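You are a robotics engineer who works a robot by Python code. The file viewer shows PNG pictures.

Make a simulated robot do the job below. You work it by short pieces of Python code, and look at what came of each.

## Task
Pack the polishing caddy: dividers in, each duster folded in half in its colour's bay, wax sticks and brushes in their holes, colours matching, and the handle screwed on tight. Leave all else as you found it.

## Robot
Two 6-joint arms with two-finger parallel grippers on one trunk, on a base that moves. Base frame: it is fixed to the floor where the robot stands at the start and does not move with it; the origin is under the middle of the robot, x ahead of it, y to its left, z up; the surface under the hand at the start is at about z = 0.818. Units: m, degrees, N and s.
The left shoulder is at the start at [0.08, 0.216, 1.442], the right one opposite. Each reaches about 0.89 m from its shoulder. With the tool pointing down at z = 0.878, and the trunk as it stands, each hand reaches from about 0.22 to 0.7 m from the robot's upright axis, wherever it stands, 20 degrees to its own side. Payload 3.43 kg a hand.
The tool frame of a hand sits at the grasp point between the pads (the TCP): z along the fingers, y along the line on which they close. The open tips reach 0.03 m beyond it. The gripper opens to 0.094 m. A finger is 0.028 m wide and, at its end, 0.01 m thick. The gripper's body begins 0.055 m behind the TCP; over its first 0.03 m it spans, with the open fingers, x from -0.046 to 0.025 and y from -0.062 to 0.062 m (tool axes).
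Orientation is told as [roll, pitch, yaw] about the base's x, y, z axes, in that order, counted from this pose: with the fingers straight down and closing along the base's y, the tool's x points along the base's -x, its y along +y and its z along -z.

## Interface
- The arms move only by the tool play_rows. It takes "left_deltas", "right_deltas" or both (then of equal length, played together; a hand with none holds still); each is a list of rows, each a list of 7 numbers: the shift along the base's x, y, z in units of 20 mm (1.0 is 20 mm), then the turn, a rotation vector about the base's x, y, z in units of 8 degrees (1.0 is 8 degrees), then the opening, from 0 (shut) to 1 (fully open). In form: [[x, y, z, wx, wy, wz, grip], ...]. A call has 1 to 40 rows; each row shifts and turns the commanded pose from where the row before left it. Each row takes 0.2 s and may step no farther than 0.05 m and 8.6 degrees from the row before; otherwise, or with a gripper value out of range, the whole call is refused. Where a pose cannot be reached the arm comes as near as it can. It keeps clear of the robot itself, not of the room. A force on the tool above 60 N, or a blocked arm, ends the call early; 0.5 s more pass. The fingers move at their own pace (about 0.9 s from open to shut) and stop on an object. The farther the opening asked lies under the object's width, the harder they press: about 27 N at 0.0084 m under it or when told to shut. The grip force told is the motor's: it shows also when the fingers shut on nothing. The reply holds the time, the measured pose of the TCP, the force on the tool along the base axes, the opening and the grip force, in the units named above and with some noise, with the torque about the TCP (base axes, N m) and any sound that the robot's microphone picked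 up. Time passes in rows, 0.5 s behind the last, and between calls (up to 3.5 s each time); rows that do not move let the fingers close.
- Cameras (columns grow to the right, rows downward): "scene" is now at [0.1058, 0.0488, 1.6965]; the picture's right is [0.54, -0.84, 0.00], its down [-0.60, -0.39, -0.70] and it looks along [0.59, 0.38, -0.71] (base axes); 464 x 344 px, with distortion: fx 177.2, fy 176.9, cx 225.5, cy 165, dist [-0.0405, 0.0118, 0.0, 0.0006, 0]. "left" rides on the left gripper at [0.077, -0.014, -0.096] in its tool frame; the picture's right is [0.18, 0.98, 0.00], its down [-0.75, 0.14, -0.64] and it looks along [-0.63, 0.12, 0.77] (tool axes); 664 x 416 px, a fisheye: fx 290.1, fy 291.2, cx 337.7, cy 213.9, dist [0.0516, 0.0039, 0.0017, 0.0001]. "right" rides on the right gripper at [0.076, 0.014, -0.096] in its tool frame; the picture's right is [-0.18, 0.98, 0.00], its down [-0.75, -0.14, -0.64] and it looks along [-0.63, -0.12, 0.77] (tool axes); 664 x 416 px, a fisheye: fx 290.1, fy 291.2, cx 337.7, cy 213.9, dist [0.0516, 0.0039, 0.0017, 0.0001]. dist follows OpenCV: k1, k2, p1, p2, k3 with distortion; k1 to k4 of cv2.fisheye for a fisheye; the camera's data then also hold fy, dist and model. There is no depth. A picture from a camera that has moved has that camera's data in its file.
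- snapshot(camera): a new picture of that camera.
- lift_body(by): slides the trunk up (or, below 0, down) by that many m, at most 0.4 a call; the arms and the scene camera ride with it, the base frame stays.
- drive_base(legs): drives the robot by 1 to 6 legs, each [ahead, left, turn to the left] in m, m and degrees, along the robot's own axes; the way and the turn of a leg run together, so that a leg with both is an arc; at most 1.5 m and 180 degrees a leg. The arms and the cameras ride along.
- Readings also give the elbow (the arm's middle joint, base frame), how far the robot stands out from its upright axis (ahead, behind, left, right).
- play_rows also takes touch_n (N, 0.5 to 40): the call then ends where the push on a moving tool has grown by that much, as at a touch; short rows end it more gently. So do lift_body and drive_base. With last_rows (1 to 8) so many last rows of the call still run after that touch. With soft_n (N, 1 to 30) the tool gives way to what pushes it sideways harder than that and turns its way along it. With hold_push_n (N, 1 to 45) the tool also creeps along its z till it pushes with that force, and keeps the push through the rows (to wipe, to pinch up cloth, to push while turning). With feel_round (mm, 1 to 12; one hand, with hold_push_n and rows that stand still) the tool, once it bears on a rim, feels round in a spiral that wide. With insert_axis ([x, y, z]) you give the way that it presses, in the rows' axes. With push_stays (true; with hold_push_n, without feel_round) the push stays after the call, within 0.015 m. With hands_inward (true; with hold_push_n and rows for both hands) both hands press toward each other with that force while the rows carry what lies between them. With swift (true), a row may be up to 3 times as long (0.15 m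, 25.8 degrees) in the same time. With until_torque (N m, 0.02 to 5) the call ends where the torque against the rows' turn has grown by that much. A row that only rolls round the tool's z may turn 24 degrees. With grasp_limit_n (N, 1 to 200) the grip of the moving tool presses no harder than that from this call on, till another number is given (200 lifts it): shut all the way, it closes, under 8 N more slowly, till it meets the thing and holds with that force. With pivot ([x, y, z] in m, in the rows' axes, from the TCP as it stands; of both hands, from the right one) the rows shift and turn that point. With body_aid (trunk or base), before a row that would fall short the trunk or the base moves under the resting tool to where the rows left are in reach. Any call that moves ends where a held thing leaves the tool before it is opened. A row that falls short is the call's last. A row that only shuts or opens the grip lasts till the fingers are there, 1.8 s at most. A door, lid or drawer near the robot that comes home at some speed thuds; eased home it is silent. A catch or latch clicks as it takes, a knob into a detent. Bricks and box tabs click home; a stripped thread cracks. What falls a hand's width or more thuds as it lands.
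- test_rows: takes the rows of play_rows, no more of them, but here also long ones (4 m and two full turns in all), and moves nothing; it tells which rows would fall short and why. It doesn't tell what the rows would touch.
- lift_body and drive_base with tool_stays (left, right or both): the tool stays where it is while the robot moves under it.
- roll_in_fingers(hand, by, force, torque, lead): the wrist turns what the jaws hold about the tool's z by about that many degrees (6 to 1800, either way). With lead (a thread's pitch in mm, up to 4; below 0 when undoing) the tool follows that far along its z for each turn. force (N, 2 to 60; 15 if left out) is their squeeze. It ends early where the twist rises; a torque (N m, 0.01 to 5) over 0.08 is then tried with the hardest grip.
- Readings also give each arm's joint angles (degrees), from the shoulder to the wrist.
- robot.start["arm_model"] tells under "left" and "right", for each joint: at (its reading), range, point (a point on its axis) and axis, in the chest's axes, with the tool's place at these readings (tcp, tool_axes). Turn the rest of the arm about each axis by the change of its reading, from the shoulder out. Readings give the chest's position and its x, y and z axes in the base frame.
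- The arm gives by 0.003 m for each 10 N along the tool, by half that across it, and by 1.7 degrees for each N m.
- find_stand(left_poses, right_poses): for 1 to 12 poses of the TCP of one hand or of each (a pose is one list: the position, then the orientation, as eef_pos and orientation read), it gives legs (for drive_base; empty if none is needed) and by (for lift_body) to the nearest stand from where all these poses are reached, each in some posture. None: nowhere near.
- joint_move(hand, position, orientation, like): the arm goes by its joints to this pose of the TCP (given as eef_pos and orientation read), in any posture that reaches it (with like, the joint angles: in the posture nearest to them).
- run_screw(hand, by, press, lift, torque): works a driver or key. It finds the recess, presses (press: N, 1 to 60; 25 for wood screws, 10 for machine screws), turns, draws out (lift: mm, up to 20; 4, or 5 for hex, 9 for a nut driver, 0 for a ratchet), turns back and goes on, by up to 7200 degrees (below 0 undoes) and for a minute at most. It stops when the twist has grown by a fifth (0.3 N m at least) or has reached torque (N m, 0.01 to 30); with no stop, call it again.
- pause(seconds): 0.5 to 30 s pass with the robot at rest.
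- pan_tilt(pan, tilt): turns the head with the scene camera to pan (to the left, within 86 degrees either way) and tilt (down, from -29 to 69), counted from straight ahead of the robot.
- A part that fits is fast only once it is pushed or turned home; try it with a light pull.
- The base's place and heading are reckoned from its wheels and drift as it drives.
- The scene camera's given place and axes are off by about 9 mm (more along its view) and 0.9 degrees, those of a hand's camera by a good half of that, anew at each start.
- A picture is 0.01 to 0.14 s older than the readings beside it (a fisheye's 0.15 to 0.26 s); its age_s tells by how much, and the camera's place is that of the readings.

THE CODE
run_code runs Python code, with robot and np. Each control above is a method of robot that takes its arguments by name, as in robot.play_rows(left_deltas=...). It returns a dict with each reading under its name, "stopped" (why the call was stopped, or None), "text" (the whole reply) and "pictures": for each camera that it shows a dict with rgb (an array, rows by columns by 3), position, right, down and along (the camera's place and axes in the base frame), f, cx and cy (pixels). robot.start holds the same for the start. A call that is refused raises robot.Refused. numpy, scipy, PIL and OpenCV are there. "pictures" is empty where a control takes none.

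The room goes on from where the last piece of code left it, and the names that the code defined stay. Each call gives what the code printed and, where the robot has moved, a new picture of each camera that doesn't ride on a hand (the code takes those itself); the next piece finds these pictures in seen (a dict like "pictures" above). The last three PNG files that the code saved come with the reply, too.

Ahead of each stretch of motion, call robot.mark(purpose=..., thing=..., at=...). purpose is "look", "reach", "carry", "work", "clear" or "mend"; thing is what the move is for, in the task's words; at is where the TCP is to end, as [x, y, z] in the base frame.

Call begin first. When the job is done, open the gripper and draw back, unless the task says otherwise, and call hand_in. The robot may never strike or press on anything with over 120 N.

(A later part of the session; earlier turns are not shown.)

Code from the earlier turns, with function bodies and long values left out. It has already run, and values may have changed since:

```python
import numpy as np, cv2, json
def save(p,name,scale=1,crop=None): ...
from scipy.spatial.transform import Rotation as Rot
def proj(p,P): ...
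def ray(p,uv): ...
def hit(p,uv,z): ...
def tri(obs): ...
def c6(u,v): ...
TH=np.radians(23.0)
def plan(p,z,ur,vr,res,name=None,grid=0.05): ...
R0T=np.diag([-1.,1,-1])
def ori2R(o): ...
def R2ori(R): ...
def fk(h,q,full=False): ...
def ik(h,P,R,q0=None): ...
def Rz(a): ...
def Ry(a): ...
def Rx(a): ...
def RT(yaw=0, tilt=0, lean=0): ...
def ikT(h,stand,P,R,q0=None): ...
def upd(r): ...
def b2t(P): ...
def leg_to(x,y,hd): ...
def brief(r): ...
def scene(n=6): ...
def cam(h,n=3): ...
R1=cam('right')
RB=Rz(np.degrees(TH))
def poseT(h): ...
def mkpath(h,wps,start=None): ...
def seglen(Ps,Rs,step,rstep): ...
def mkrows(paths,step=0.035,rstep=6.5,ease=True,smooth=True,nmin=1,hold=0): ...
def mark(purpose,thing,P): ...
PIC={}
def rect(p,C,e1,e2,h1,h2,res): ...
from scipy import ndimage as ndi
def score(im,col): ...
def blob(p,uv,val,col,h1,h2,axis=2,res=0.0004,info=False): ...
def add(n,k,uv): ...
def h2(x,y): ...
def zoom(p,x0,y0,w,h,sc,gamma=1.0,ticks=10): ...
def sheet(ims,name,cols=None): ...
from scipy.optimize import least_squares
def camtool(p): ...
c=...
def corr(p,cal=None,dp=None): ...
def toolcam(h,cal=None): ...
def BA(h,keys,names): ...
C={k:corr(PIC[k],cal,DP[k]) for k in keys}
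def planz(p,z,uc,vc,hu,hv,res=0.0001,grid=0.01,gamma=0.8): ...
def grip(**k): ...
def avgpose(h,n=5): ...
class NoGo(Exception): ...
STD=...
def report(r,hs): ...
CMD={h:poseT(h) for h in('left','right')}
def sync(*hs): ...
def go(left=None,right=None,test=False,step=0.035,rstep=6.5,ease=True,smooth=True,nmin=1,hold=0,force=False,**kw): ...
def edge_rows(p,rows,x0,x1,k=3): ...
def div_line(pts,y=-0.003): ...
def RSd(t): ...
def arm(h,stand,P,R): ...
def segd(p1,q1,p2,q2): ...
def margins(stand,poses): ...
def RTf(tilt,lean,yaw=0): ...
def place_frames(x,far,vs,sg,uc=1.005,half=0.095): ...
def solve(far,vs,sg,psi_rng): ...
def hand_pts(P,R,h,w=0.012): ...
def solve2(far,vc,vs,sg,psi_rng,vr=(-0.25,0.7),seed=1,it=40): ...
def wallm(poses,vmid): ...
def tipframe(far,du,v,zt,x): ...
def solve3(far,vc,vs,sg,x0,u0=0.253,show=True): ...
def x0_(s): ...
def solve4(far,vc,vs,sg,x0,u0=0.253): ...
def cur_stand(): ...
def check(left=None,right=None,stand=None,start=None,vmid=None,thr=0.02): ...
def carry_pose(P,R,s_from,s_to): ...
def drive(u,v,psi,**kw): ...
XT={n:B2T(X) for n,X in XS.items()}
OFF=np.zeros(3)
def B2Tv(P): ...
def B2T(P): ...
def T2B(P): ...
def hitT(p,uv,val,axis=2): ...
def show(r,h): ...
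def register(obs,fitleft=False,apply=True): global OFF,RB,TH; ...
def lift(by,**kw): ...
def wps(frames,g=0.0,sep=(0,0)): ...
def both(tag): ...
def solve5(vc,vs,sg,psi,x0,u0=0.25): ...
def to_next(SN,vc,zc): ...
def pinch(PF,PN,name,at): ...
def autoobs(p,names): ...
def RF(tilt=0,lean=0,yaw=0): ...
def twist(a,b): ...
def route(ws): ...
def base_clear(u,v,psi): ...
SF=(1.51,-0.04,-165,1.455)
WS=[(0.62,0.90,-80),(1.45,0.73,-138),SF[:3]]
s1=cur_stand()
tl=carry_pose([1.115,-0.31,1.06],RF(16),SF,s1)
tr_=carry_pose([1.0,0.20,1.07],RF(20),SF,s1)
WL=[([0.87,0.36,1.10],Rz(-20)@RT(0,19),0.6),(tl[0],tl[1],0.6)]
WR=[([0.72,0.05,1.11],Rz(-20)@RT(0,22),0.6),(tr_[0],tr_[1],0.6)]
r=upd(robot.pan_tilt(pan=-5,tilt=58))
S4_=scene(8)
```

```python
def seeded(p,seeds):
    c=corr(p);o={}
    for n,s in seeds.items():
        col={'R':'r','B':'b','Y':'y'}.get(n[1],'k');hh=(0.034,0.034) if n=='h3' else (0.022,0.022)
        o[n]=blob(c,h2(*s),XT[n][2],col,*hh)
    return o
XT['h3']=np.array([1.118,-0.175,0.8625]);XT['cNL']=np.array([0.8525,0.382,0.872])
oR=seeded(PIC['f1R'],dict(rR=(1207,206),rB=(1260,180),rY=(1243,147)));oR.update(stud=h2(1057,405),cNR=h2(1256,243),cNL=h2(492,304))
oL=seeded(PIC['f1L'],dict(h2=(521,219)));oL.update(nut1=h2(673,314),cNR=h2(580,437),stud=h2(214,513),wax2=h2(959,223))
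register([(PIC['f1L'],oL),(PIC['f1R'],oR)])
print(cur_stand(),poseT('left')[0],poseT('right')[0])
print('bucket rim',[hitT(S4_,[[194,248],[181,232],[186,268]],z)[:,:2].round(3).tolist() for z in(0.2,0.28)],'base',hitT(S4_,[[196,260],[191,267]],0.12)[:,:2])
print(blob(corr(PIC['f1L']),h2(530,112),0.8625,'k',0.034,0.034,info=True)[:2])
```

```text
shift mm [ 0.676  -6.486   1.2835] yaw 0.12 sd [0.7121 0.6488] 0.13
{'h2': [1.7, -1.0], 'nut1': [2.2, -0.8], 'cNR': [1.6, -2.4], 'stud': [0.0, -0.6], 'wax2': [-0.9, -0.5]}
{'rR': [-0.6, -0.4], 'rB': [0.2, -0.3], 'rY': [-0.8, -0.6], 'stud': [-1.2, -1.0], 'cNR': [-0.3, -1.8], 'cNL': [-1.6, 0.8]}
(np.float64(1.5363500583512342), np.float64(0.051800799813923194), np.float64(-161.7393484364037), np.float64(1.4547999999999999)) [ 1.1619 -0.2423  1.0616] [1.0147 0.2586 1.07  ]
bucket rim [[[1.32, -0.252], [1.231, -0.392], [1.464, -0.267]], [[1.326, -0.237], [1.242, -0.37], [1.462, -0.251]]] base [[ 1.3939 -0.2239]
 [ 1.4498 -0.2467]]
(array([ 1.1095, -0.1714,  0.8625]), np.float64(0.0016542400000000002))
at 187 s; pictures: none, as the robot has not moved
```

```python
def setframe(th,off):
    global TH,RB,OFF
    TH=th;RB=Rz(np.degrees(TH));OFF=np.array(off,float)
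def stepframe(fr,du,dv,yaw):
    th,off=fr;R=Rz(np.degrees(th));O=(np.array([1+du,dv,0])+off)@R.T;th2=th+np.radians(yaw);o=O@Rz(np.degrees(th2))-np.array([1.0,0,0]);o[2]=0;return th2,o
FRM={'A':(np.radians(23.0),np.zeros(3))}
FRM['Y']=stepframe(FRM['A'],0,-0.00474,-0.61);FRM['B']=stepframe(stepframe(FRM['Y'],0.00006,0.00972,-0.13),0.00042,-0.00612,0.27);FRM['R']=FRM['B'];FRM['F']=(TH,OFF.copy())
XT['h3']=np.array([1.1105,-0.1745,0.8625])
PIC['r1']=R1
ST={k:'A' for k in ['r1','a','b','c','d','h','i','j','l','m','n','o']}
ST.update({k:'Y' for k in ['yL','yR','p3L','p4L','p4R','p5L','p5R','p6L','p6R','p7L','p7R']})
ST.update({k:'B' for k in ['b3L','b4L','b4R','b6L','b7L','b7R']});ST.update({k:'R' for k in ['r4R','r7R']});ST.update({k:'F' for k in['f1L','f1R']})
AREA={'r':np.pi*0.0142**2,'h1':np.pi*0.0128**2,'h2':np.pi*0.0128**2,'h3':np.pi*0.023**2,'m':0.0059}
def detect(k,names):
    p=PIC[k];c=corr(p);o={}
    for n in names:
        uv=proj(c,T2B(XT[n]))[0]
        if not(8<uv[0]<656 and 8<uv[1]<290): continue
        col={'R':'r','B':'b','Y':'y'}.get(n[1],'k');hh=(0.045,0.07) if n[0]=='m' else ((0.031,0.031) if n=='h3' else (0.02,0.02))
        try: Cc,a,pts=blob(c,uv,XT[n][2],col,*hh,info=True)
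        except Exception: continue
        w=np.sqrt(np.linalg.eigvalsh(np.cov(pts[:,:2].T)));a0=AREA.get(n,AREA.get(n[0]))
        good=abs(a/a0-1)<(0.035 if n[0]=='m' else 0.2) and np.linalg.norm(Cc-XT[n])<0.007 and (n[0]=='m' or (w[1]/w[0]<1.07 and abs(a/(4*np.pi*w[0]*w[1])-1)<0.015))
        if good: o[n]=(proj(c,T2B(Cc))[0],round(a/a0,2),((Cc-XT[n])[:2]*1000).round(1).tolist())
    return o
DET={}
for k,s in ST.items():
    setframe(*FRM[s]);DET[k]=detect(k,['rR','rB','rY','h1','h2','h3','mR','mB','mY']);print(k,{n:v[1:] for n,v in DET[k].items()})
setframe(*FRM['F'])
```

```text
r1 {}
a {'mR': (np.float64(0.99), [-0.7, -0.3]), 'mB': (np.float64(0.99), [-0.7, -0.3]), 'mY': (np.float64(1.0), [-0.6, 0.0])}
b {'mR': (np.float64(0.98), [0.9, 1.3]), 'mB': (np.float64(0.99), [0.8, 1.1]), 'mY': (np.float64(1.0), [0.7, 0.7])}
c {'mB': (np.float64(0.97), [0.9, -0.1]), 'mY': (np.float64(1.0), [0.6, -0.0])}
d {}
h {}
i {'mR': (np.float64(1.0), [0.4, -1.9]), 'mY': (np.float64(1.0), [-0.2, -0.5])}
j {'mR': (np.float64(1.03), [0.9, 0.5]), 'mB': (np.float64(1.03), [0.7, -1.0]), 'mY': (np.float64(1.03), [0.9, -0.9])}
l {}
m {'mB': (np.float64(1.02), [0.3, 2.2]), 'mY': (np.float64(1.0), [0.0, 1.8])}
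n {'mB': (np.float64(1.0), [-2.3, 0.3]), 'mY': (np.float64(0.98), [-2.4, 1.3])}
o {'mB': (np.float64(1.02), [0.2, 1.2]), 'mY': (np.float64(1.0), [-0.0, 0.7])}
yL {}
yR {}
p3L {}
p4L {}
p4R {'mB': (np.float64(0.99), [0.4, -1.5])}
p5L {}
p5R {}
p6L {}
p6R {}
p7L {}
p7R {}
b3L {}
b4L {}
b4R {'rR': (np.float64(1.19), [0.0, -0.3]), 'mR': (np.float64(0.99), [0.2, 0.2])}
b6L {}
b7L {}
b7R {'mR': (np.float64(0.98), [-2.6, -0.5])}
r4R {}
r7R {}
f1L {}
f1R {}
at 187 s; pictures: none, as the robot has not moved
```

```python
AREA={'r':np.pi*0.0158**2,'h1':np.pi*0.0143**2,'h2':np.pi*0.0143**2,'h3':np.pi*0.0235**2,'m':0.0059}
def detect(k,names,tol=0.008):
    p=PIC[k];c=corr(p);o={}
    for n in names:
        uv=proj(c,T2B(XT[n]))[0]
        if not(8<uv[0]<656 and 8<uv[1]<290): continue
        col={'R':'r','B':'b','Y':'y'}.get(n[1],'k');hh=(0.045,0.07) if n[0]=='m' else ((0.032,0.032) if n=='h3' else (0.021,0.021))
        try: Cc,a,pts=blob(c,uv,XT[n][2],col,*hh,info=True)
        except Exception: continue
        w=np.sqrt(np.linalg.eigvalsh(np.cov(pts[:,:2].T)));a0=AREA.get(n,AREA.get(n[0]))
        good=abs(a/a0-1)<(0.035 if n[0]=='m' else 0.17) and np.linalg.norm(Cc-XT[n])<tol and (n[0]=='m' or (w[1]/w[0]<1.09 and abs(a/(4*np.pi*w[0]*w[1])-1)<0.02))
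        if good: o[n]=(proj(c,T2B(Cc))[0],round(float(a/a0),2),((Cc-XT[n])[:2]*1000).round(1).tolist())
    return o
for k,s in ST.items():
    setframe(*FRM[s]);DET[k]=detect(k,['rR','rB','rY','h1','h2','h3','mR','mB','mY']);print(k,{n:v[1:] for n,v in DET[k].items()})
setframe(*FRM['F'])
```

```text
r1 {}
a {'rB': (1.03, [-0.5, 0.8]), 'rY': (1.0, [-0.6, -0.3]), 'h1': (1.07, [-0.6, 0.2]), 'h2': (1.03, [-0.8, 0.2]), 'mR': (0.99, [-0.7, -0.3]), 'mB': (0.99, [-0.7, -0.3]), 'mY': (1.0, [-0.6, 0.0])}
b {'rR': (0.99, [0.7, 0.7]), 'rB': (1.01, [0.8, 0.4]), 'rY': (1.07, [0.8, 0.6]), 'h1': (1.15, [0.8, 0.2]), 'mR': (0.98, [0.9, 1.3]), 'mB': (0.99, [0.8, 1.1]), 'mY': (1.0, [0.7, 0.7])}
c {'rR': (0.99, [0.5, -0.1]), 'rB': (0.99, [0.5, -0.3]), 'rY': (1.03, [0.4, -0.1]), 'h1': (1.08, [0.6, 0.1]), 'mB': (0.97, [0.9, -0.1]), 'mY': (1.0, [0.6, -0.0])}
d {'rY': (1.02, [-1.1, -1.6]), 'h1': (1.09, [-1.5, -1.8]), 'h2': (1.06, [-1.7, -1.4])}
h {}
i {'h2': (1.1, [-0.6, 0.4]), 'mR': (1.0, [0.4, -1.9]), 'mY': (1.0, [-0.2, -0.5])}
j {'mR': (1.03, [0.9, 0.5]), 'mB': (1.03, [0.7, -1.0]), 'mY': (1.03, [0.9, -0.9])}
l {'rY': (1.03, [-1.2, 3.3]), 'h1': (1.14, [-1.6, 3.0]), 'h2': (1.12, [-1.8, 3.1])}
m {'h1': (1.13, [-0.3, 2.2]), 'h2': (1.12, [-0.2, 2.3]), 'mB': (1.02, [0.3, 2.2]), 'mY': (1.0, [0.0, 1.8])}
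n {'h1': (1.1, [-2.3, 3.5]), 'h2': (1.06, [-3.3, 4.1]), 'mB': (1.0, [-2.3, 0.3]), 'mY': (0.98, [-2.4, 1.3])}
o {'h1': (1.14, [-0.2, 0.7]), 'h2': (1.14, [-0.0, 0.6]), 'mB': (1.02, [0.2, 1.2]), 'mY': (1.0, [-0.0, 0.7])}
yL {}
yR {}
p3L {}
p4L {}
p4R {'rR': (0.99, [0.8, -1.4]), 'rB': (0.99, [0.9, -1.4]), 'rY': (1.04, [0.7, -1.5]), 'h1': (1.13, [0.7, -1.7]), 'h2': (1.14, [0.8, -1.4]), 'mB': (0.99, [0.4, -1.5])}
p5L {}
p5R {'rR': (0.98, [0.2, -0.2]), 'rB': (0.99, [0.3, -0.0]), 'rY': (1.03, [0.0, -0.0]), 'h1': (1.14, [-0.1, -0.4])}
p6L {'h2': (1.16, [0.7, -0.8])}
p6R {'rR': (0.99, [-1.1, -0.1]), 'rB': (0.99, [-1.1, 0.1]), 'rY': (1.04, [-1.2, 0.0])}
p7L {}
p7R {'rR': (1.0, [0.4, -0.7]), 'rB': (1.0, [0.5, -0.6]), 'rY': (1.04, [0.4, -0.6])}
b3L {}
b4L {}
b4R {'rR': (0.96, [0.0, -0.3]), 'rB': (1.02, [0.1, -0.2]), 'rY': (1.06, [0.1, -0.4]), 'h1': (1.13, [0.1, -0.6]), 'h2': (1.09, [0.4, -0.4]), 'mR': (0.99, [0.2, 0.2])}
b6L {}
b7L {}
b7R {'rB': (1.02, [-2.2, -0.1]), 'h1': (1.08, [-2.6, -0.4]), 'h2': (1.07, [-2.6, -0.2]), 'mR': (0.98, [-2.6, -0.5])}
r4R {'h1': (1.1, [2.7, -1.9]), 'h2': (1.07, [3.3, -1.5])}
r7R {'h1': (1.11, [2.0, 1.4])}
f1L {'h2': (1.13, [-1.7, 1.9])}
f1R {'rB': (1.02, [-0.5, 0.0])}
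at 187 s; pictures: none, as the robot has not moved
```

```python
def elev(p,P,hw,z0,z1,res=0.00025,gamma=0.75):
    P=np.array(P,float);d=P-B2T(p['position']);d[2]=0;d/=np.linalg.norm(d);e=np.array([d[1],-d[0],0])
    zs=np.arange(z1,z0,-res);ss=np.arange(-hw,hw,res);Z,Sx=np.meshgrid(zs,ss,indexing='ij')
    X=P*[1,1,0]+Sx[...,None]*e+Z[...,None]*np.array([0,0,1.])
    uv=proj(p,T2B(X.reshape(-1,3))).reshape(Z.shape+(2,)).astype(np.float32)
    im=cv2.remap(p['rgb'],uv[...,0],uv[...,1],cv2.INTER_CUBIC);im=np.ascontiguousarray((255*(im/255.)**gamma).astype(np.uint8))
    for z in np.arange(np.ceil(z0*100)/100,z1,0.01):
        r_=int((z1-z)/res);cv2.putText(im,'%.2f'%z,(0,r_+4),0,0.35,(0,255,0),1)
        for s in np.arange(-int(hw*100),int(hw*100)+1)*0.01: cv2.drawMarker(im,(int((s+hw)/res),r_),(0,255,255),cv2.MARKER_CROSS,5,1)
    return im
setframe(*FRM['A']);ims=[elev(C['k'],[1.138,-0.3808,0],0.03,0.81,0.975),elev(C['m'],[1.081,-0.2887,0],0.03,0.81,0.975)]
setframe(*FRM['Y']);c=corr(PIC['p6R']);ims+=[elev(c,[0.9186,-0.3788,0],0.035,0.81,0.975),elev(c,[0.979,-0.403,0],0.03,0.81,0.975),elev(corr(PIC['p7R']),[1.01,-0.3392,0],0.03,0.81,0.975)]
sheet(ims,'z1.png')
sheet([planz(corr(PIC['p5R']),0.8628,0.915,-0.175,0.05,0.045,0.0002),planz(corr(PIC['p7L']),0.8625,1.09,-0.175,0.06,0.045,0.0002)],'z2.png')
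setframe(*FRM['F'])
```

```text
Traceback (most recent call last):
  File "code76", line 12, in <module>
    setframe(*FRM['A']);ims=[elev(C['k'],[1.138,-0.3808,0],0.03,0.81,0.975),elev(C['m'],[1.081,-0.2887,0],0.03,0.81,0.975)]
                                                                                 ~^^^^^
KeyError: 'm'
at 187 s; pictures: none, as the robot has not moved
```

```python
setframe(*FRM['A']);ims=[elev(C['k'],[1.138,-0.3808,0],0.03,0.81,0.975),elev(corr(PIC['m']),[1.081,-0.2887,0],0.03,0.81,0.975)]
setframe(*FRM['Y']);c=corr(PIC['p6R']);ims+=[elev(c,[0.9186,-0.3788,0],0.035,0.81,0.975),elev(c,[0.979,-0.403,0],0.03,0.81,0.975),elev(corr(PIC['p7R']),[1.01,-0.3392,0],0.03,0.81,0.975)]
sheet(ims,'z1.png')
sheet([planz(corr(PIC['p5R']),0.8628,0.915,-0.175,0.05,0.045,0.0002),planz(corr(PIC['p7L']),0.8625,1.09,-0.175,0.06,0.045,0.0002)],'z2.png')
setframe(*FRM['F'])
```

```text
at 187 s; pictures: z1.png, z2.png
```

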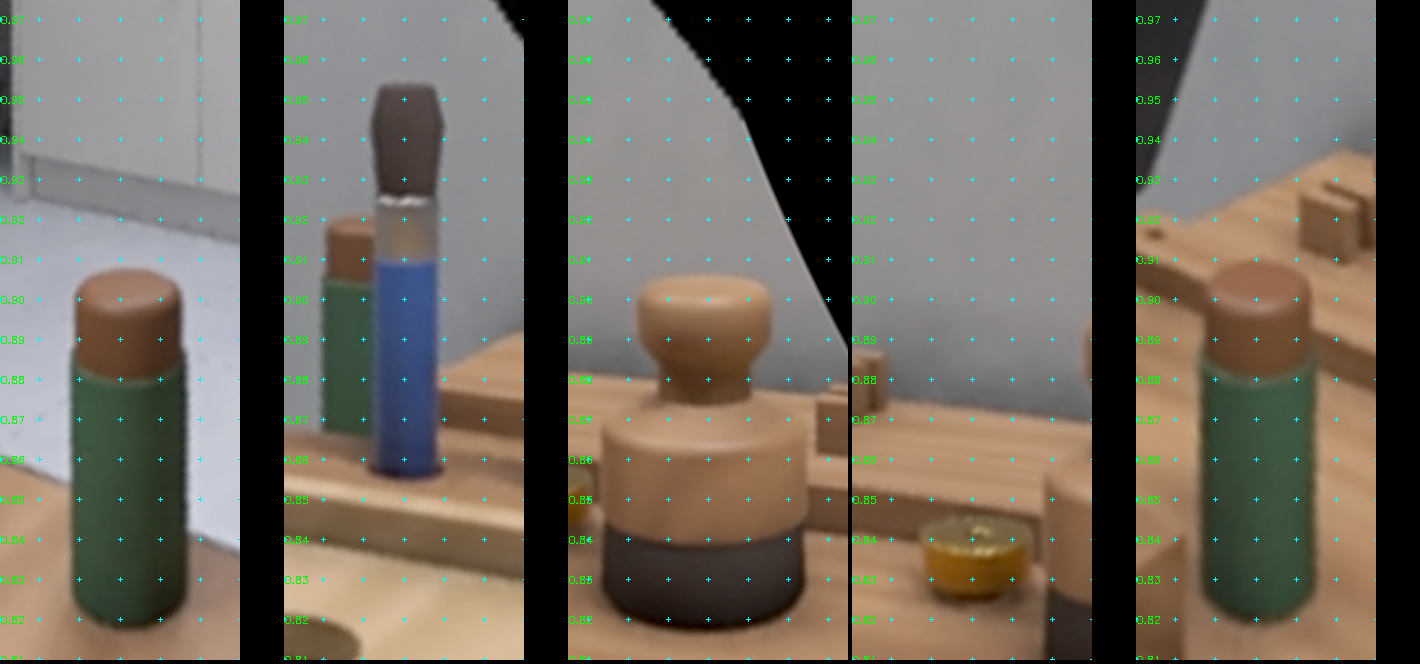

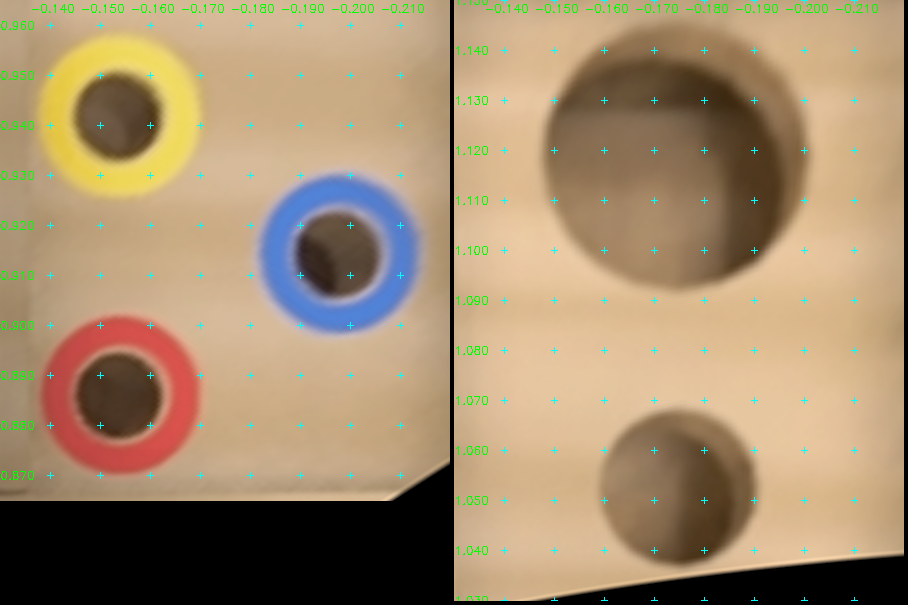

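```python
XT['h3']=np.array([1.117,-0.175,0.8625])
def RW(az=0,tilt=0): return Rz(180+az)@RT(0,tilt)
def show(r,h):
    P,R=poseT(h);z=R[:,2];y=R[:,1];az=(np.degrees(np.arctan2(y[0],-y[1]))+180)%360-180
    e=Rot.from_matrix(Rz(-180-az)@R@R0T).as_euler('xyz',degrees=True)
    print(h,'P',P,'az %.2f tilt %.2f lean %.2f'%(az,-e[1],e[0]),'F',B2Tv(r[h+'_ft_force']).round(1),'T',B2Tv(r[h+'_wrist_torque']).round(2),'w',r[h+'_width'],'gf',r[h+'_gripper_force'],'t',r['clock'])
WL=[([1.06,-0.32,1.03],RW(25,5),0.5),([1.012,-0.339,0.985],RW(33,0),0.47)]
check(WL);r=go(WL,hold=2)
```

```text
margins {'lj6': (-0.002, 11), 'rj6': (0.017, 39)}
left P [ 1.01   -0.3398  0.9855] az 32.86 tilt -0.30 lean -0.10 F [-0.6  0.2 -0.3] T [ 0.01  0.02 -0.01] w 0.0444 gf 0.1 t 190.3
   ! left_mean force : [0.24, -0.11, -0.14]
   ! right_mean force : [0.04, -0.1, 0.11]
   ! stops so far : 1
at 190 s; pictures: scene
```

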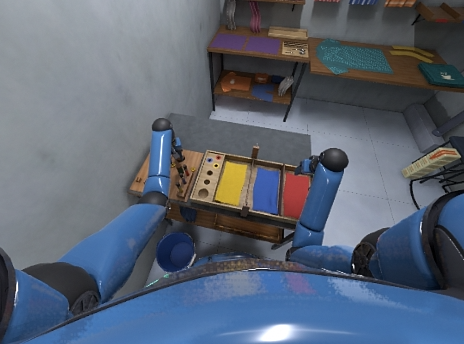

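```python
PIC['w1']=cam('left',4);save(PIC['w1'],'l.png',2);print(avgpose('left',1)[0])
```

```text
[[ 1.0094 -0.3377  0.9859]]
at 190 s; pictures: l.png
```

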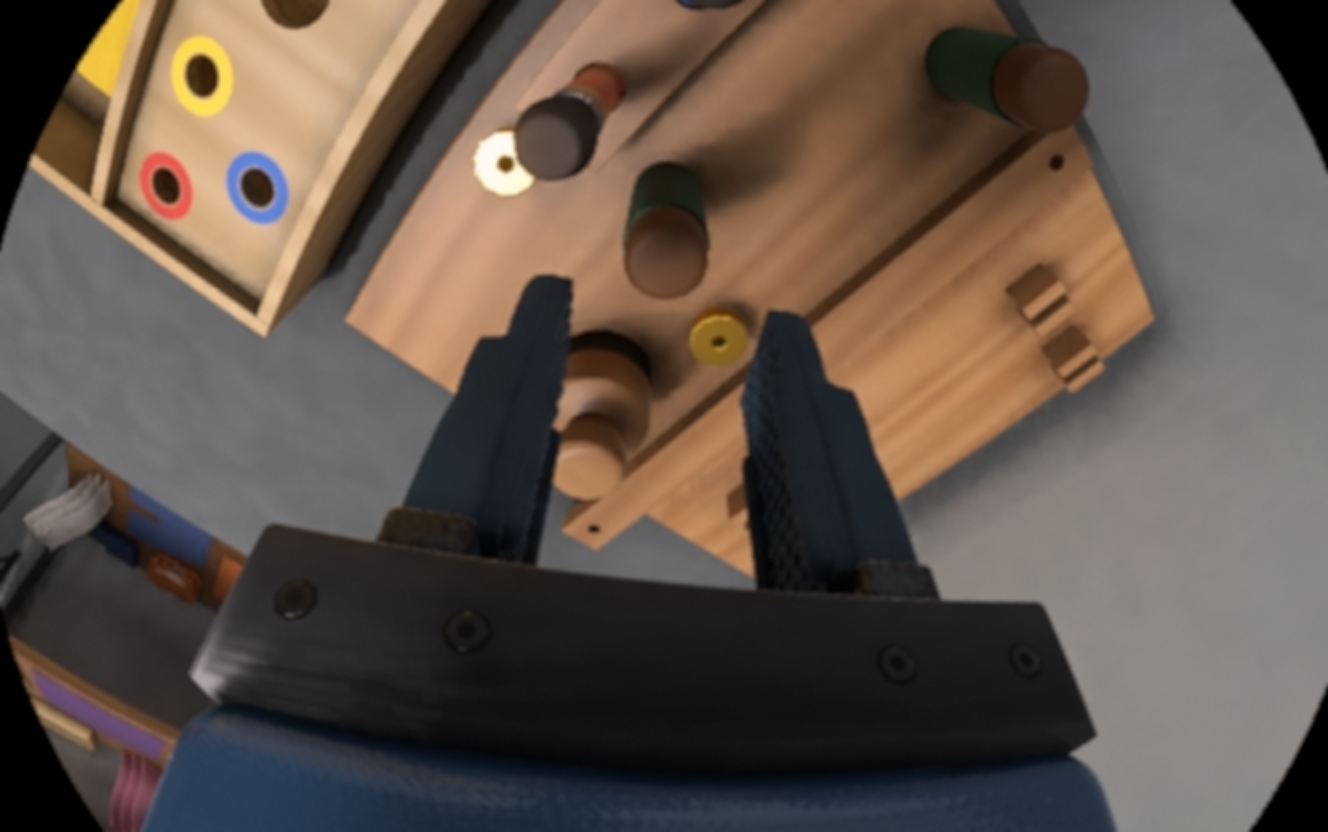

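```python
def circ(p,Cg,r0,z=None,arc=None,win=0.003,fixr=True,it=3,sign=0,chan=None,dbg=None,res=0.0001):
    Cg=np.array(Cg,float)
    if z is not None: Cg[2]=z
    img=p['rgb'].astype(np.float32) if chan is None else chan(p['rgb'].astype(np.float32))[...,None].astype(np.float32)
    o=B2T(p['position']);a0=np.arctan2(o[1]-Cg[1],o[0]-Cg[0])
    ang=np.radians(np.arange(0,360,5)) if arc is None else a0+np.radians(np.arange(arc[0],arc[1]+1,4))
    D=np.c_[np.cos(ang),np.sin(ang),0*ang];r=r0
    for k in range(it):
        rs=np.arange(r-win-0.001,r+win+0.001,res);X=Cg+D[:,None,:]*rs[None,:,None]
        uv=proj(p,T2B(X.reshape(-1,3))).reshape(len(ang),len(rs),2).astype(np.float32)
        prof=cv2.remap(img,uv[...,0],uv[...,1],cv2.INTER_CUBIC).reshape(len(ang),len(rs),-1)
        g=ndi.gaussian_filter1d(prof,0.0003/res,axis=1,order=1)
        g=np.linalg.norm(g,axis=2) if sign==0 else sign*g.sum(2)
        m=int(0.001/res);j=g[:,m:-m].argmax(1)+m;w=g[np.arange(len(ang)),j]
        ok=(j>m)&(j<len(rs)-m-1)&(w>0.3*np.median(w))&(uv[:,0,1]>1)&(uv[:,-1,1]>1)
        E=(Cg+D*rs[j][:,None])[ok]
        s=least_squares(lambda x:np.r_[np.hypot(*(E[:,:2]-x[:2]).T)-x[2],(x[2]-r0)*(30 if fixr else 0.01)],np.r_[Cg[:2],r],loss='cauchy',f_scale=0.0003,x_scale=0.001)
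        Cg[:2]=s.x[:2];r=s.x[2];win=max(0.0012,win*0.6)
    rr=s.fun[:-1]
    if dbg is not None:
        h=r+0.008;im=planz(p,Cg[2],Cg[0],Cg[1],h,h,2*h/330,0.01,0.7)
        for e in E: cv2.circle(im,(int((Cg[1]+h-e[1])/(2*h/330)),int((Cg[0]+h-e[0])/(2*h/330))),1,(255,0,255),-1)
        cv2.circle(im,(165,165),int(r/(2*h/330)),(0,255,0),1);dbg.append(im)
    return Cg,round(float(r),5),int((np.abs(rr)<0.0004).sum()),len(ang)
dbg=[];c=corr(PIC['w1']);c1=corr(PIC['f1L'])
for nm,cc,P,r0,kw in[('rR',c,XT['rR'],0.0159,{}),('rB',c,XT['rB'],0.0159,{}),('rY',c,XT['rY'],0.0159,{}),('wax1 foot',c,[1.010,-0.3392,0.826],0.014,dict(arc=(-80,80))),('wax1 top',c,[1.010,-0.3392,0.900],0.013,dict(arc=(100,260))),('nut2',c,[0.979,-0.403,0.84],0.003,{}),('h2',c1,XT['h2'],0.0152,{}),('h3',c1,XT['h3'],0.0262,{})]:
    print(nm,P,circ(cc,P,r0,fixr=nm.startswith('wax'),dbg=dbg,win=0.004 if r0>0.01 else 0.002,**kw))
sheet(dbg,'z1.png',4)
```

```text
rR [ 0.8857 -0.1538  0.8628] (array([ 0.8835, -0.153 ,  0.8628]), 0.01568, 62, 72)
rB [ 0.9138 -0.1975  0.863 ] (array([ 0.9116, -0.1968,  0.863 ]), 0.01574, 69, 72)
rY [ 0.9419 -0.1537  0.8628] (array([ 0.9395, -0.1528,  0.8628]), 0.01626, 72, 72)
wax1 foot [1.01, -0.3392, 0.826] (array([ 1.0075, -0.3394,  0.826 ]), 0.014, 26, 41)
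wax1 top [1.01, -0.3392, 0.9] (array([ 1.0065, -0.3406,  0.9   ]), 0.013, 39, 41)
nut2 [0.979, -0.403, 0.84] (array([ 0.9801, -0.4046,  0.84  ]), 0.00262, 38, 72)
h2 [ 1.0496 -0.1751  0.8623] (array([ 1.0477, -0.1734,  0.8623]), 0.01526, 52, 72)
h3 [ 1.117  -0.175   0.8625] (array([ 1.1143, -0.1734,  0.8625]), 0.02643, 52, 72)
at 190 s; pictures: z1.png
```

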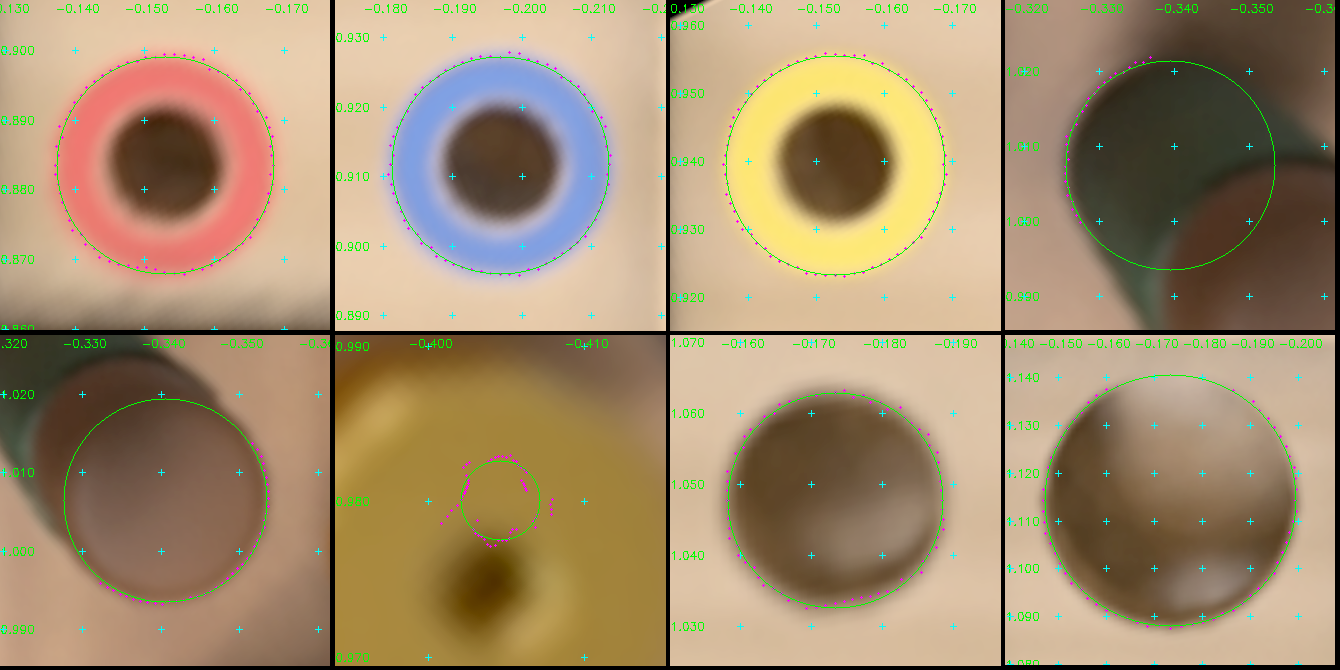

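```python
XT['h3']=np.array([1.1163,-0.175,0.8625]);RAD=dict(rR=0.0159,rB=0.0159,rY=0.0159,h1=0.0152,h2=0.0152,h3=0.0263)
def cobs(p,names):
    c=corr(p);return {n:proj(c,T2B(circ(c,XT[n],RAD[n],fixr=False,win=0.004)[0]))[0] for n in names}
o1=cobs(PIC['w1'],['rR','rB','rY']);o1.update(nut1=h2(505.5,163.5),nut2=h2(718.5,341.5),hh1=h2(594,528))
o2=cobs(PIC['f1L'],['h2','h3']);o2.update(nut1=h2(673,314),stud=h2(214,513))
register([(PIC['w1'],o1),(PIC['f1L'],o2)])
c=corr(PIC['w1']);dbg=[]
f=circ(c,[1.010,-0.3392,0.826],0.014,arc=(-80,80),dbg=dbg);t=circ(c,[1.010,-0.3392,0.8995],0.013,arc=(100,260),dbg=dbg);print(f,t)
Pw=(f[0]+t[0])/2
CMD['left']=((poseT('left')[0]+avgpose('left',1)[0][0])/2,CMD['left'][1])
r=go([([Pw[0],Pw[1],0.955],RW(33),0.45),([Pw[0],Pw[1],0.915],RW(33),0.45)],step=0.022)
r=grip(left=0.0,grasp_limit_n=15);show(r,'left')
PIC['w2']=cam('left',4);save(PIC['w2'],'l.png',2)
```

```text
shift mm [-2.7355  1.287  -0.3029] yaw 0.07 sd [0.5523 0.2844] 0.11
{'rR': [-0.3, 0.1], 'rB': [-0.5, -0.0], 'rY': [-0.3, -0.1], 'nut1': [-0.3, 0.2], 'nut2': [0.4, -3.0], 'hh1': [-0.3, 0.2]}
{'h2': [0.3, 0.5], 'h3': [0.1, 0.4], 'nut1': [0.9, 0.2], 'stud': [0.2, 0.1]}
(array([ 1.0097, -0.3408,  0.826 ]), 0.014, 27, 41) (array([ 1.0085, -0.342 ,  0.8995]), 0.013, 36, 41)
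left P [ 1.0104 -0.341   0.9142] az 32.99 tilt -0.00 lean -0.20 F [ 0.5 -1.  -0.1] T [-0.01  0.   -0.05] w 0.0422 gf 0.0 t 191.9
   ! stops so far : 1
left P [ 1.0106 -0.341   0.9144] az 32.99 tilt 0.10 lean -0.20 F [ 0.8 -0.6  1.1] T [0.01 0.04 0.01] w 0.029 gf 13.7 t 193.1
at 193 s; pictures: scene, l.png
```

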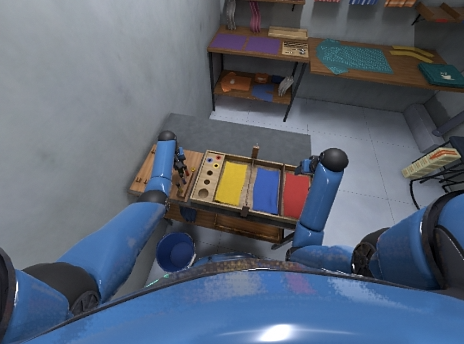

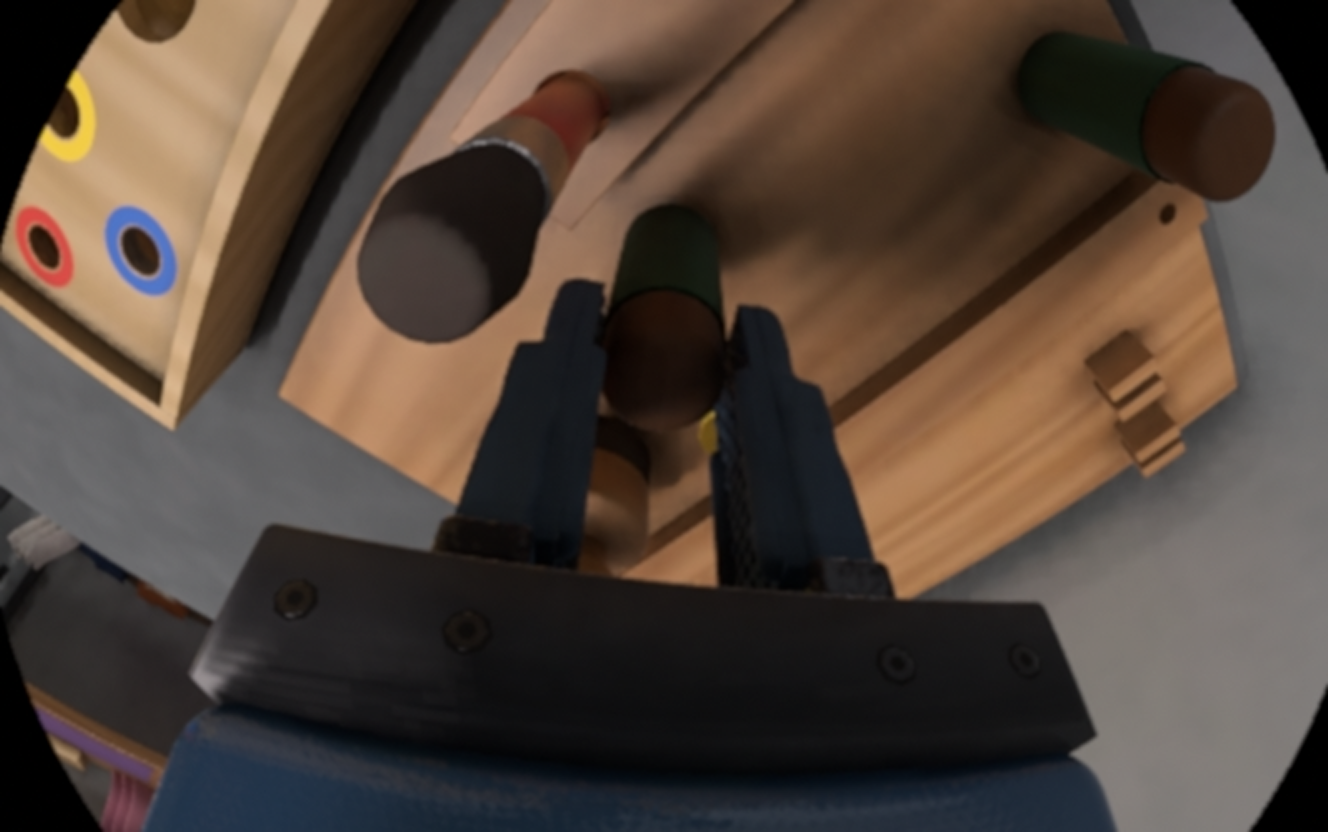

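```python
STD|={'stops so far','left_mean force','right_mean force'}
def axes(c): return np.array([c['right'],c['down'],c['along']])
def to_cam(c,P): return axes(c)@(T2B(P)-c['position'])
def from_cam(c,X): return B2T(c['position']+axes(c).T@X)
c=corr(PIC['w2']);dbg=[]
f=circ(c,[Pw[0],Pw[1],0.826],0.014,arc=(-85,85),dbg=dbg);w=circ(c,[Pw[0],Pw[1],0.885],0.014,arc=(-70,70),dbg=dbg);print(f,w)
FOOT=to_cam(c,f[0]);off=f[0]-avgpose('left',1)[0][0];print('foot-tcp',off)
mark('carry','wax stick',[0.994,-0.175,0.915])
H=XT['h1'];T=np.array([H[0]-off[0],H[1]-off[1],0.958])
r=go([([Pw[0]-0.002,Pw[1],0.965],RW(33)),([0.998,-0.31,0.998],RW(33)),([0.995,-0.22,0.995],RW(33)),(T+[0,0,0.018],RW(33)),(T,RW(33))],step=0.03,hold=2)
PIC['w3']=cam('left',4);save(PIC['w3'],'l.png',2)
c=corr(PIC['w3']);F=from_cam(c,FOOT);print('foot',F,circ(c,F,0.014,arc=(-85,85),win=0.002,dbg=dbg))
for n in('h1','h2','rY','rB','rR'): print(n,circ(c,XT[n],RAD[n],dbg=dbg)[0]-XT[n])
sheet(dbg,'z1.png',4)
```

```text
(array([ 1.012, -0.341,  0.826]), 0.014, 26, 43) (array([ 1.0108, -0.3408,  0.885 ]), 0.014, 27, 36)
foot-tcp [ 0.0018  0.0002 -0.0877]
left P [ 0.9931 -0.1745  0.958 ] az 32.89 tilt 0.10 lean -0.10 F [ 0.2  0.1 -1.5] T [-0.   -0.03  0.01] w 0.029 gf 13.5 t 195.6
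foot [ 0.9937 -0.1759  0.8711] (array([ 0.9941, -0.1762,  0.8711]), 0.014, 24, 43)
h1 [ 0.0018 -0.001   0.    ]
h2 [ 0.0015 -0.0006  0.    ]
rY [ 0.0009 -0.0004  0.    ]
rB [ 0.0023 -0.0006  0.    ]
rR [ 0.0009 -0.0008  0.    ]
at 196 s; pictures: scene, l.png, z1.png
```

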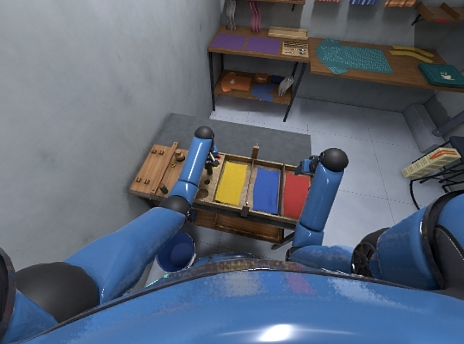

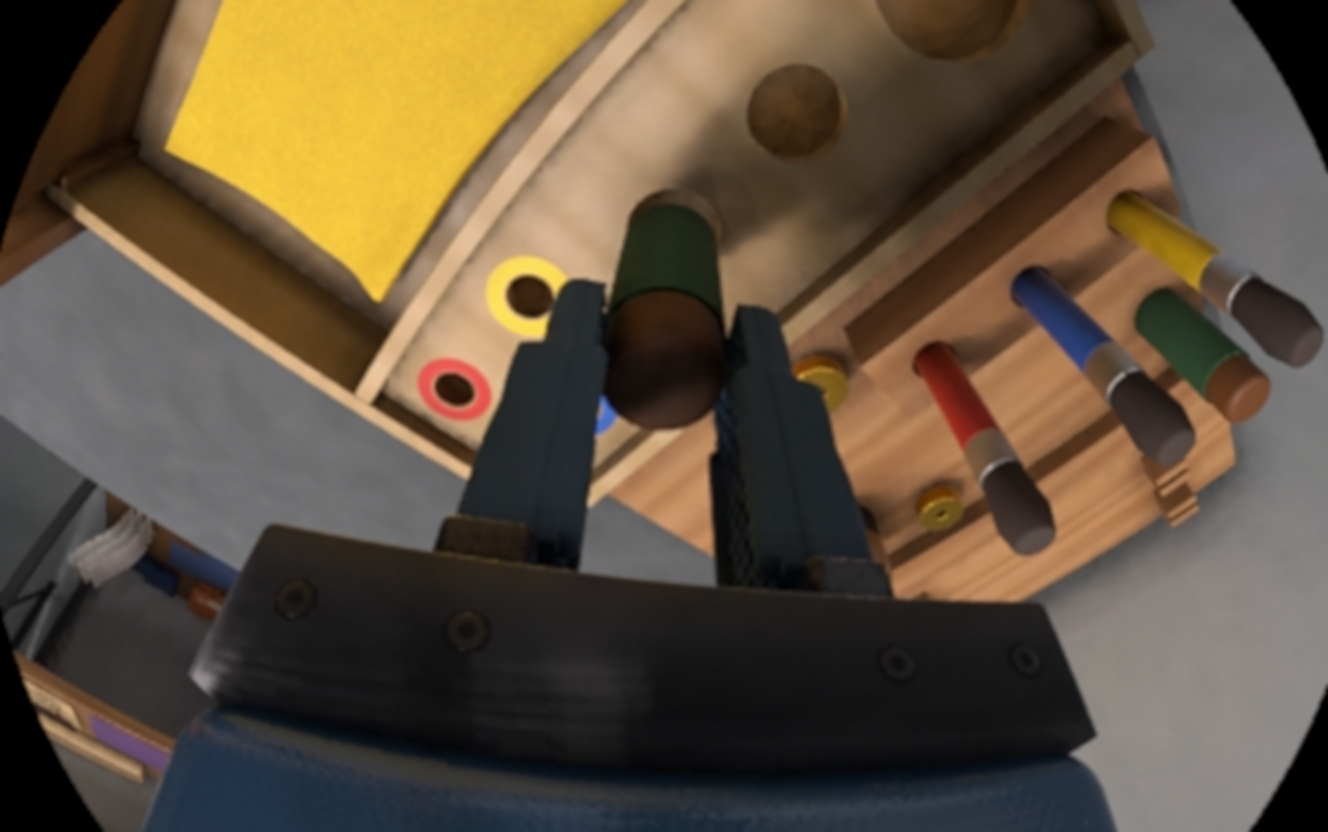

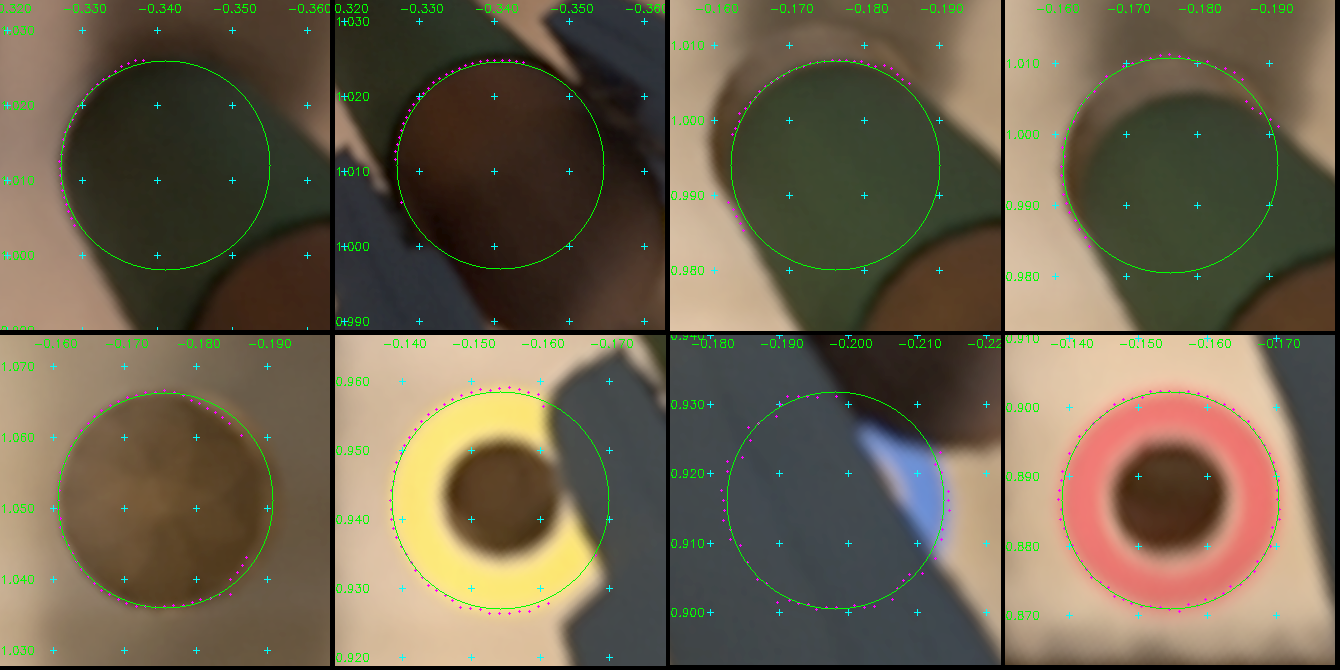

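```python
def insert(h,d,gap,depth,touch=4,step=0.005):
    P,R=CMD[h];d=np.array([d[0],d[1],0.])
    z0=poseT(h)[0][2]
    r=go(**{h:[(P+d+[0,0,-max(gap-0.004,0.001)],R),(P+d+[0,0,-gap-depth],R)]},step=step,ease=False,smooth=False,touch_n=touch)
    print('went down %.4f of gap %.4f + depth %.4f'%(z0-poseT(h)[0][2],gap,depth));return r
r=insert('left',[0.001,0.0002],0.0086,0.0395)
PIC['w4']=cam('left',3);save(PIC['w4'],'l.png',2)
```

```text
left P [ 0.9945 -0.1761  0.9141] az 32.89 tilt -0.00 lean 0.00 F [ 0.9 -1.   1.6] T [ 0.01 -0.01 -0.01] w 0.029 gf 13.7 t 198.3
   ! stopped in row 10 (left hand) : the force on the tool changed by as much as was asked; the commanded pose now lies on the row's line, as far along as the tool got
went down 0.0439 of gap 0.0086 + depth 0.0395
at 198 s; pictures: scene, l.png
```

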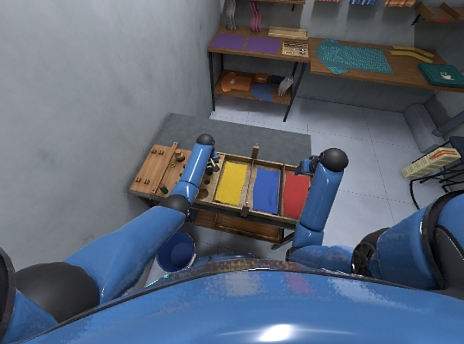

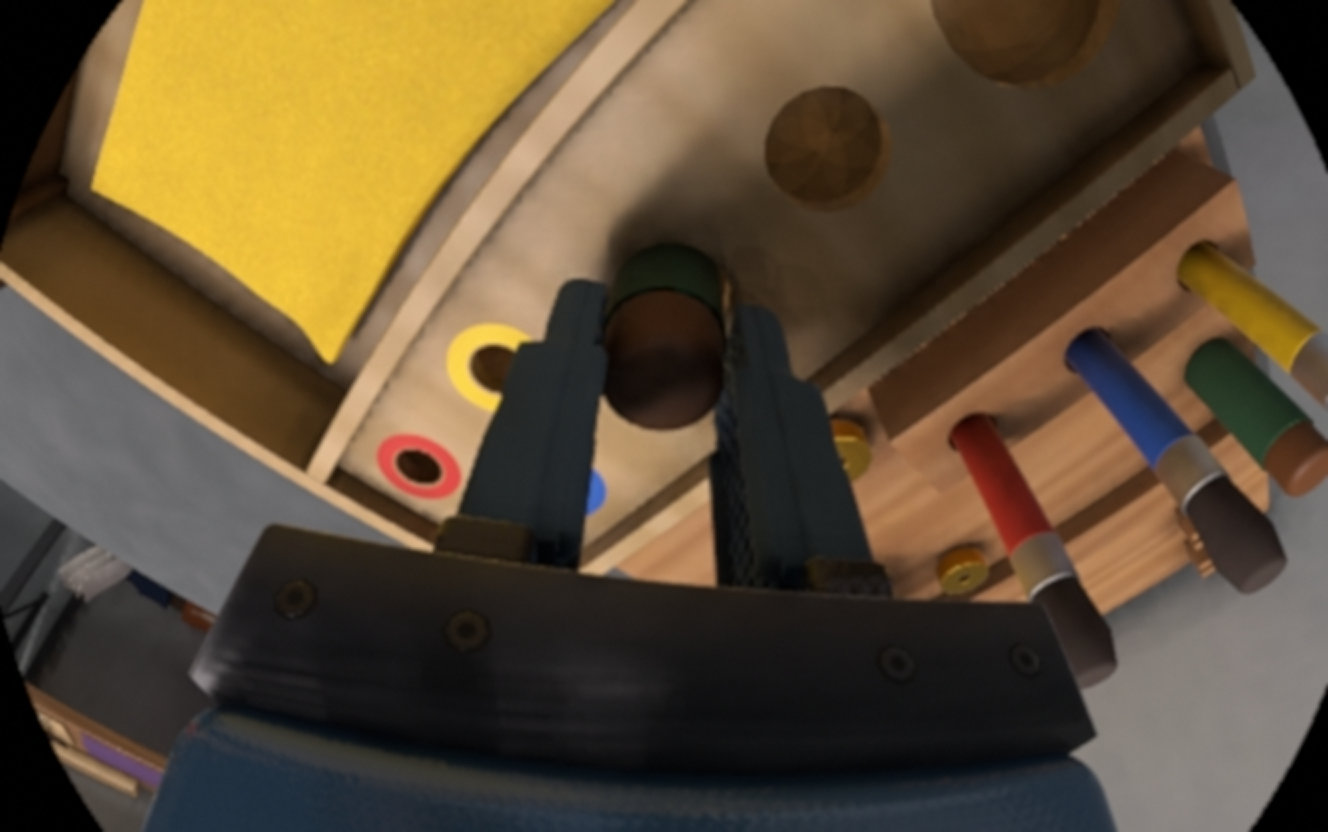

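```python
mark('clear','wax stick',[0.995,-0.176,0.97])
r=grip(left=0.45);P=CMD['left'][0]
r=go([(P+[0,0,0.045],RW(33),0.47)],step=0.025)
mark('reach','second wax stick',[1.138,-0.381,0.915])
WL=[([1.03,-0.22,1.0],RW(29,3),0.47),([1.10,-0.31,1.003],RW(24,4),0.47),([1.135,-0.375,0.985],RW(20,1),0.47),([1.138,-0.381,0.965],RW(20),0.47)]
check(WL);r=go(WL,hold=3)
PIC['w5']=cam('left',4);save(PIC['w5'],'l.png',2)
c=corr(PIC['w5']);dbg=[]
f=circ(c,[1.138,-0.3815,0.826],0.014,arc=(-80,80),dbg=dbg);t=circ(c,[1.138,-0.3815,0.8995],0.013,arc=(100,260),dbg=dbg);w=circ(c,[1.138,-0.3815,0.885],0.014,arc=(-70,70),dbg=dbg);print(f,t,w,avgpose('left',1)[0])
sheet(dbg,'z1.png',4)
```

```text
left P [ 0.9933 -0.1758  0.959 ] az 33.29 tilt 0.40 lean -0.10 F [ 0.6 -0.  -0.8] T [-0.04  0.02  0.  ] w 0.0444 gf 0.0 t 200.2
   margins {'lj6': (0.01, 30), 'rj6': (0.017, 39)}
left P [ 1.138  -0.3816  0.9649] az 20.09 tilt 0.30 lean 0.00 F [-0.   0.8 -0.3] T [-0.01 -0.02 -0.01] w 0.0444 gf 0.0 t 202.9
(array([ 1.1408, -0.383 ,  0.826 ]), 0.014, 27, 41) (array([ 1.1393, -0.384 ,  0.8995]), 0.013, 38, 41) (array([ 1.14  , -0.3835,  0.885 ]), 0.014, 27, 36) [[ 1.1377 -0.3802  0.9656]]
at 203 s; pictures: scene, l.png, z1.png
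```

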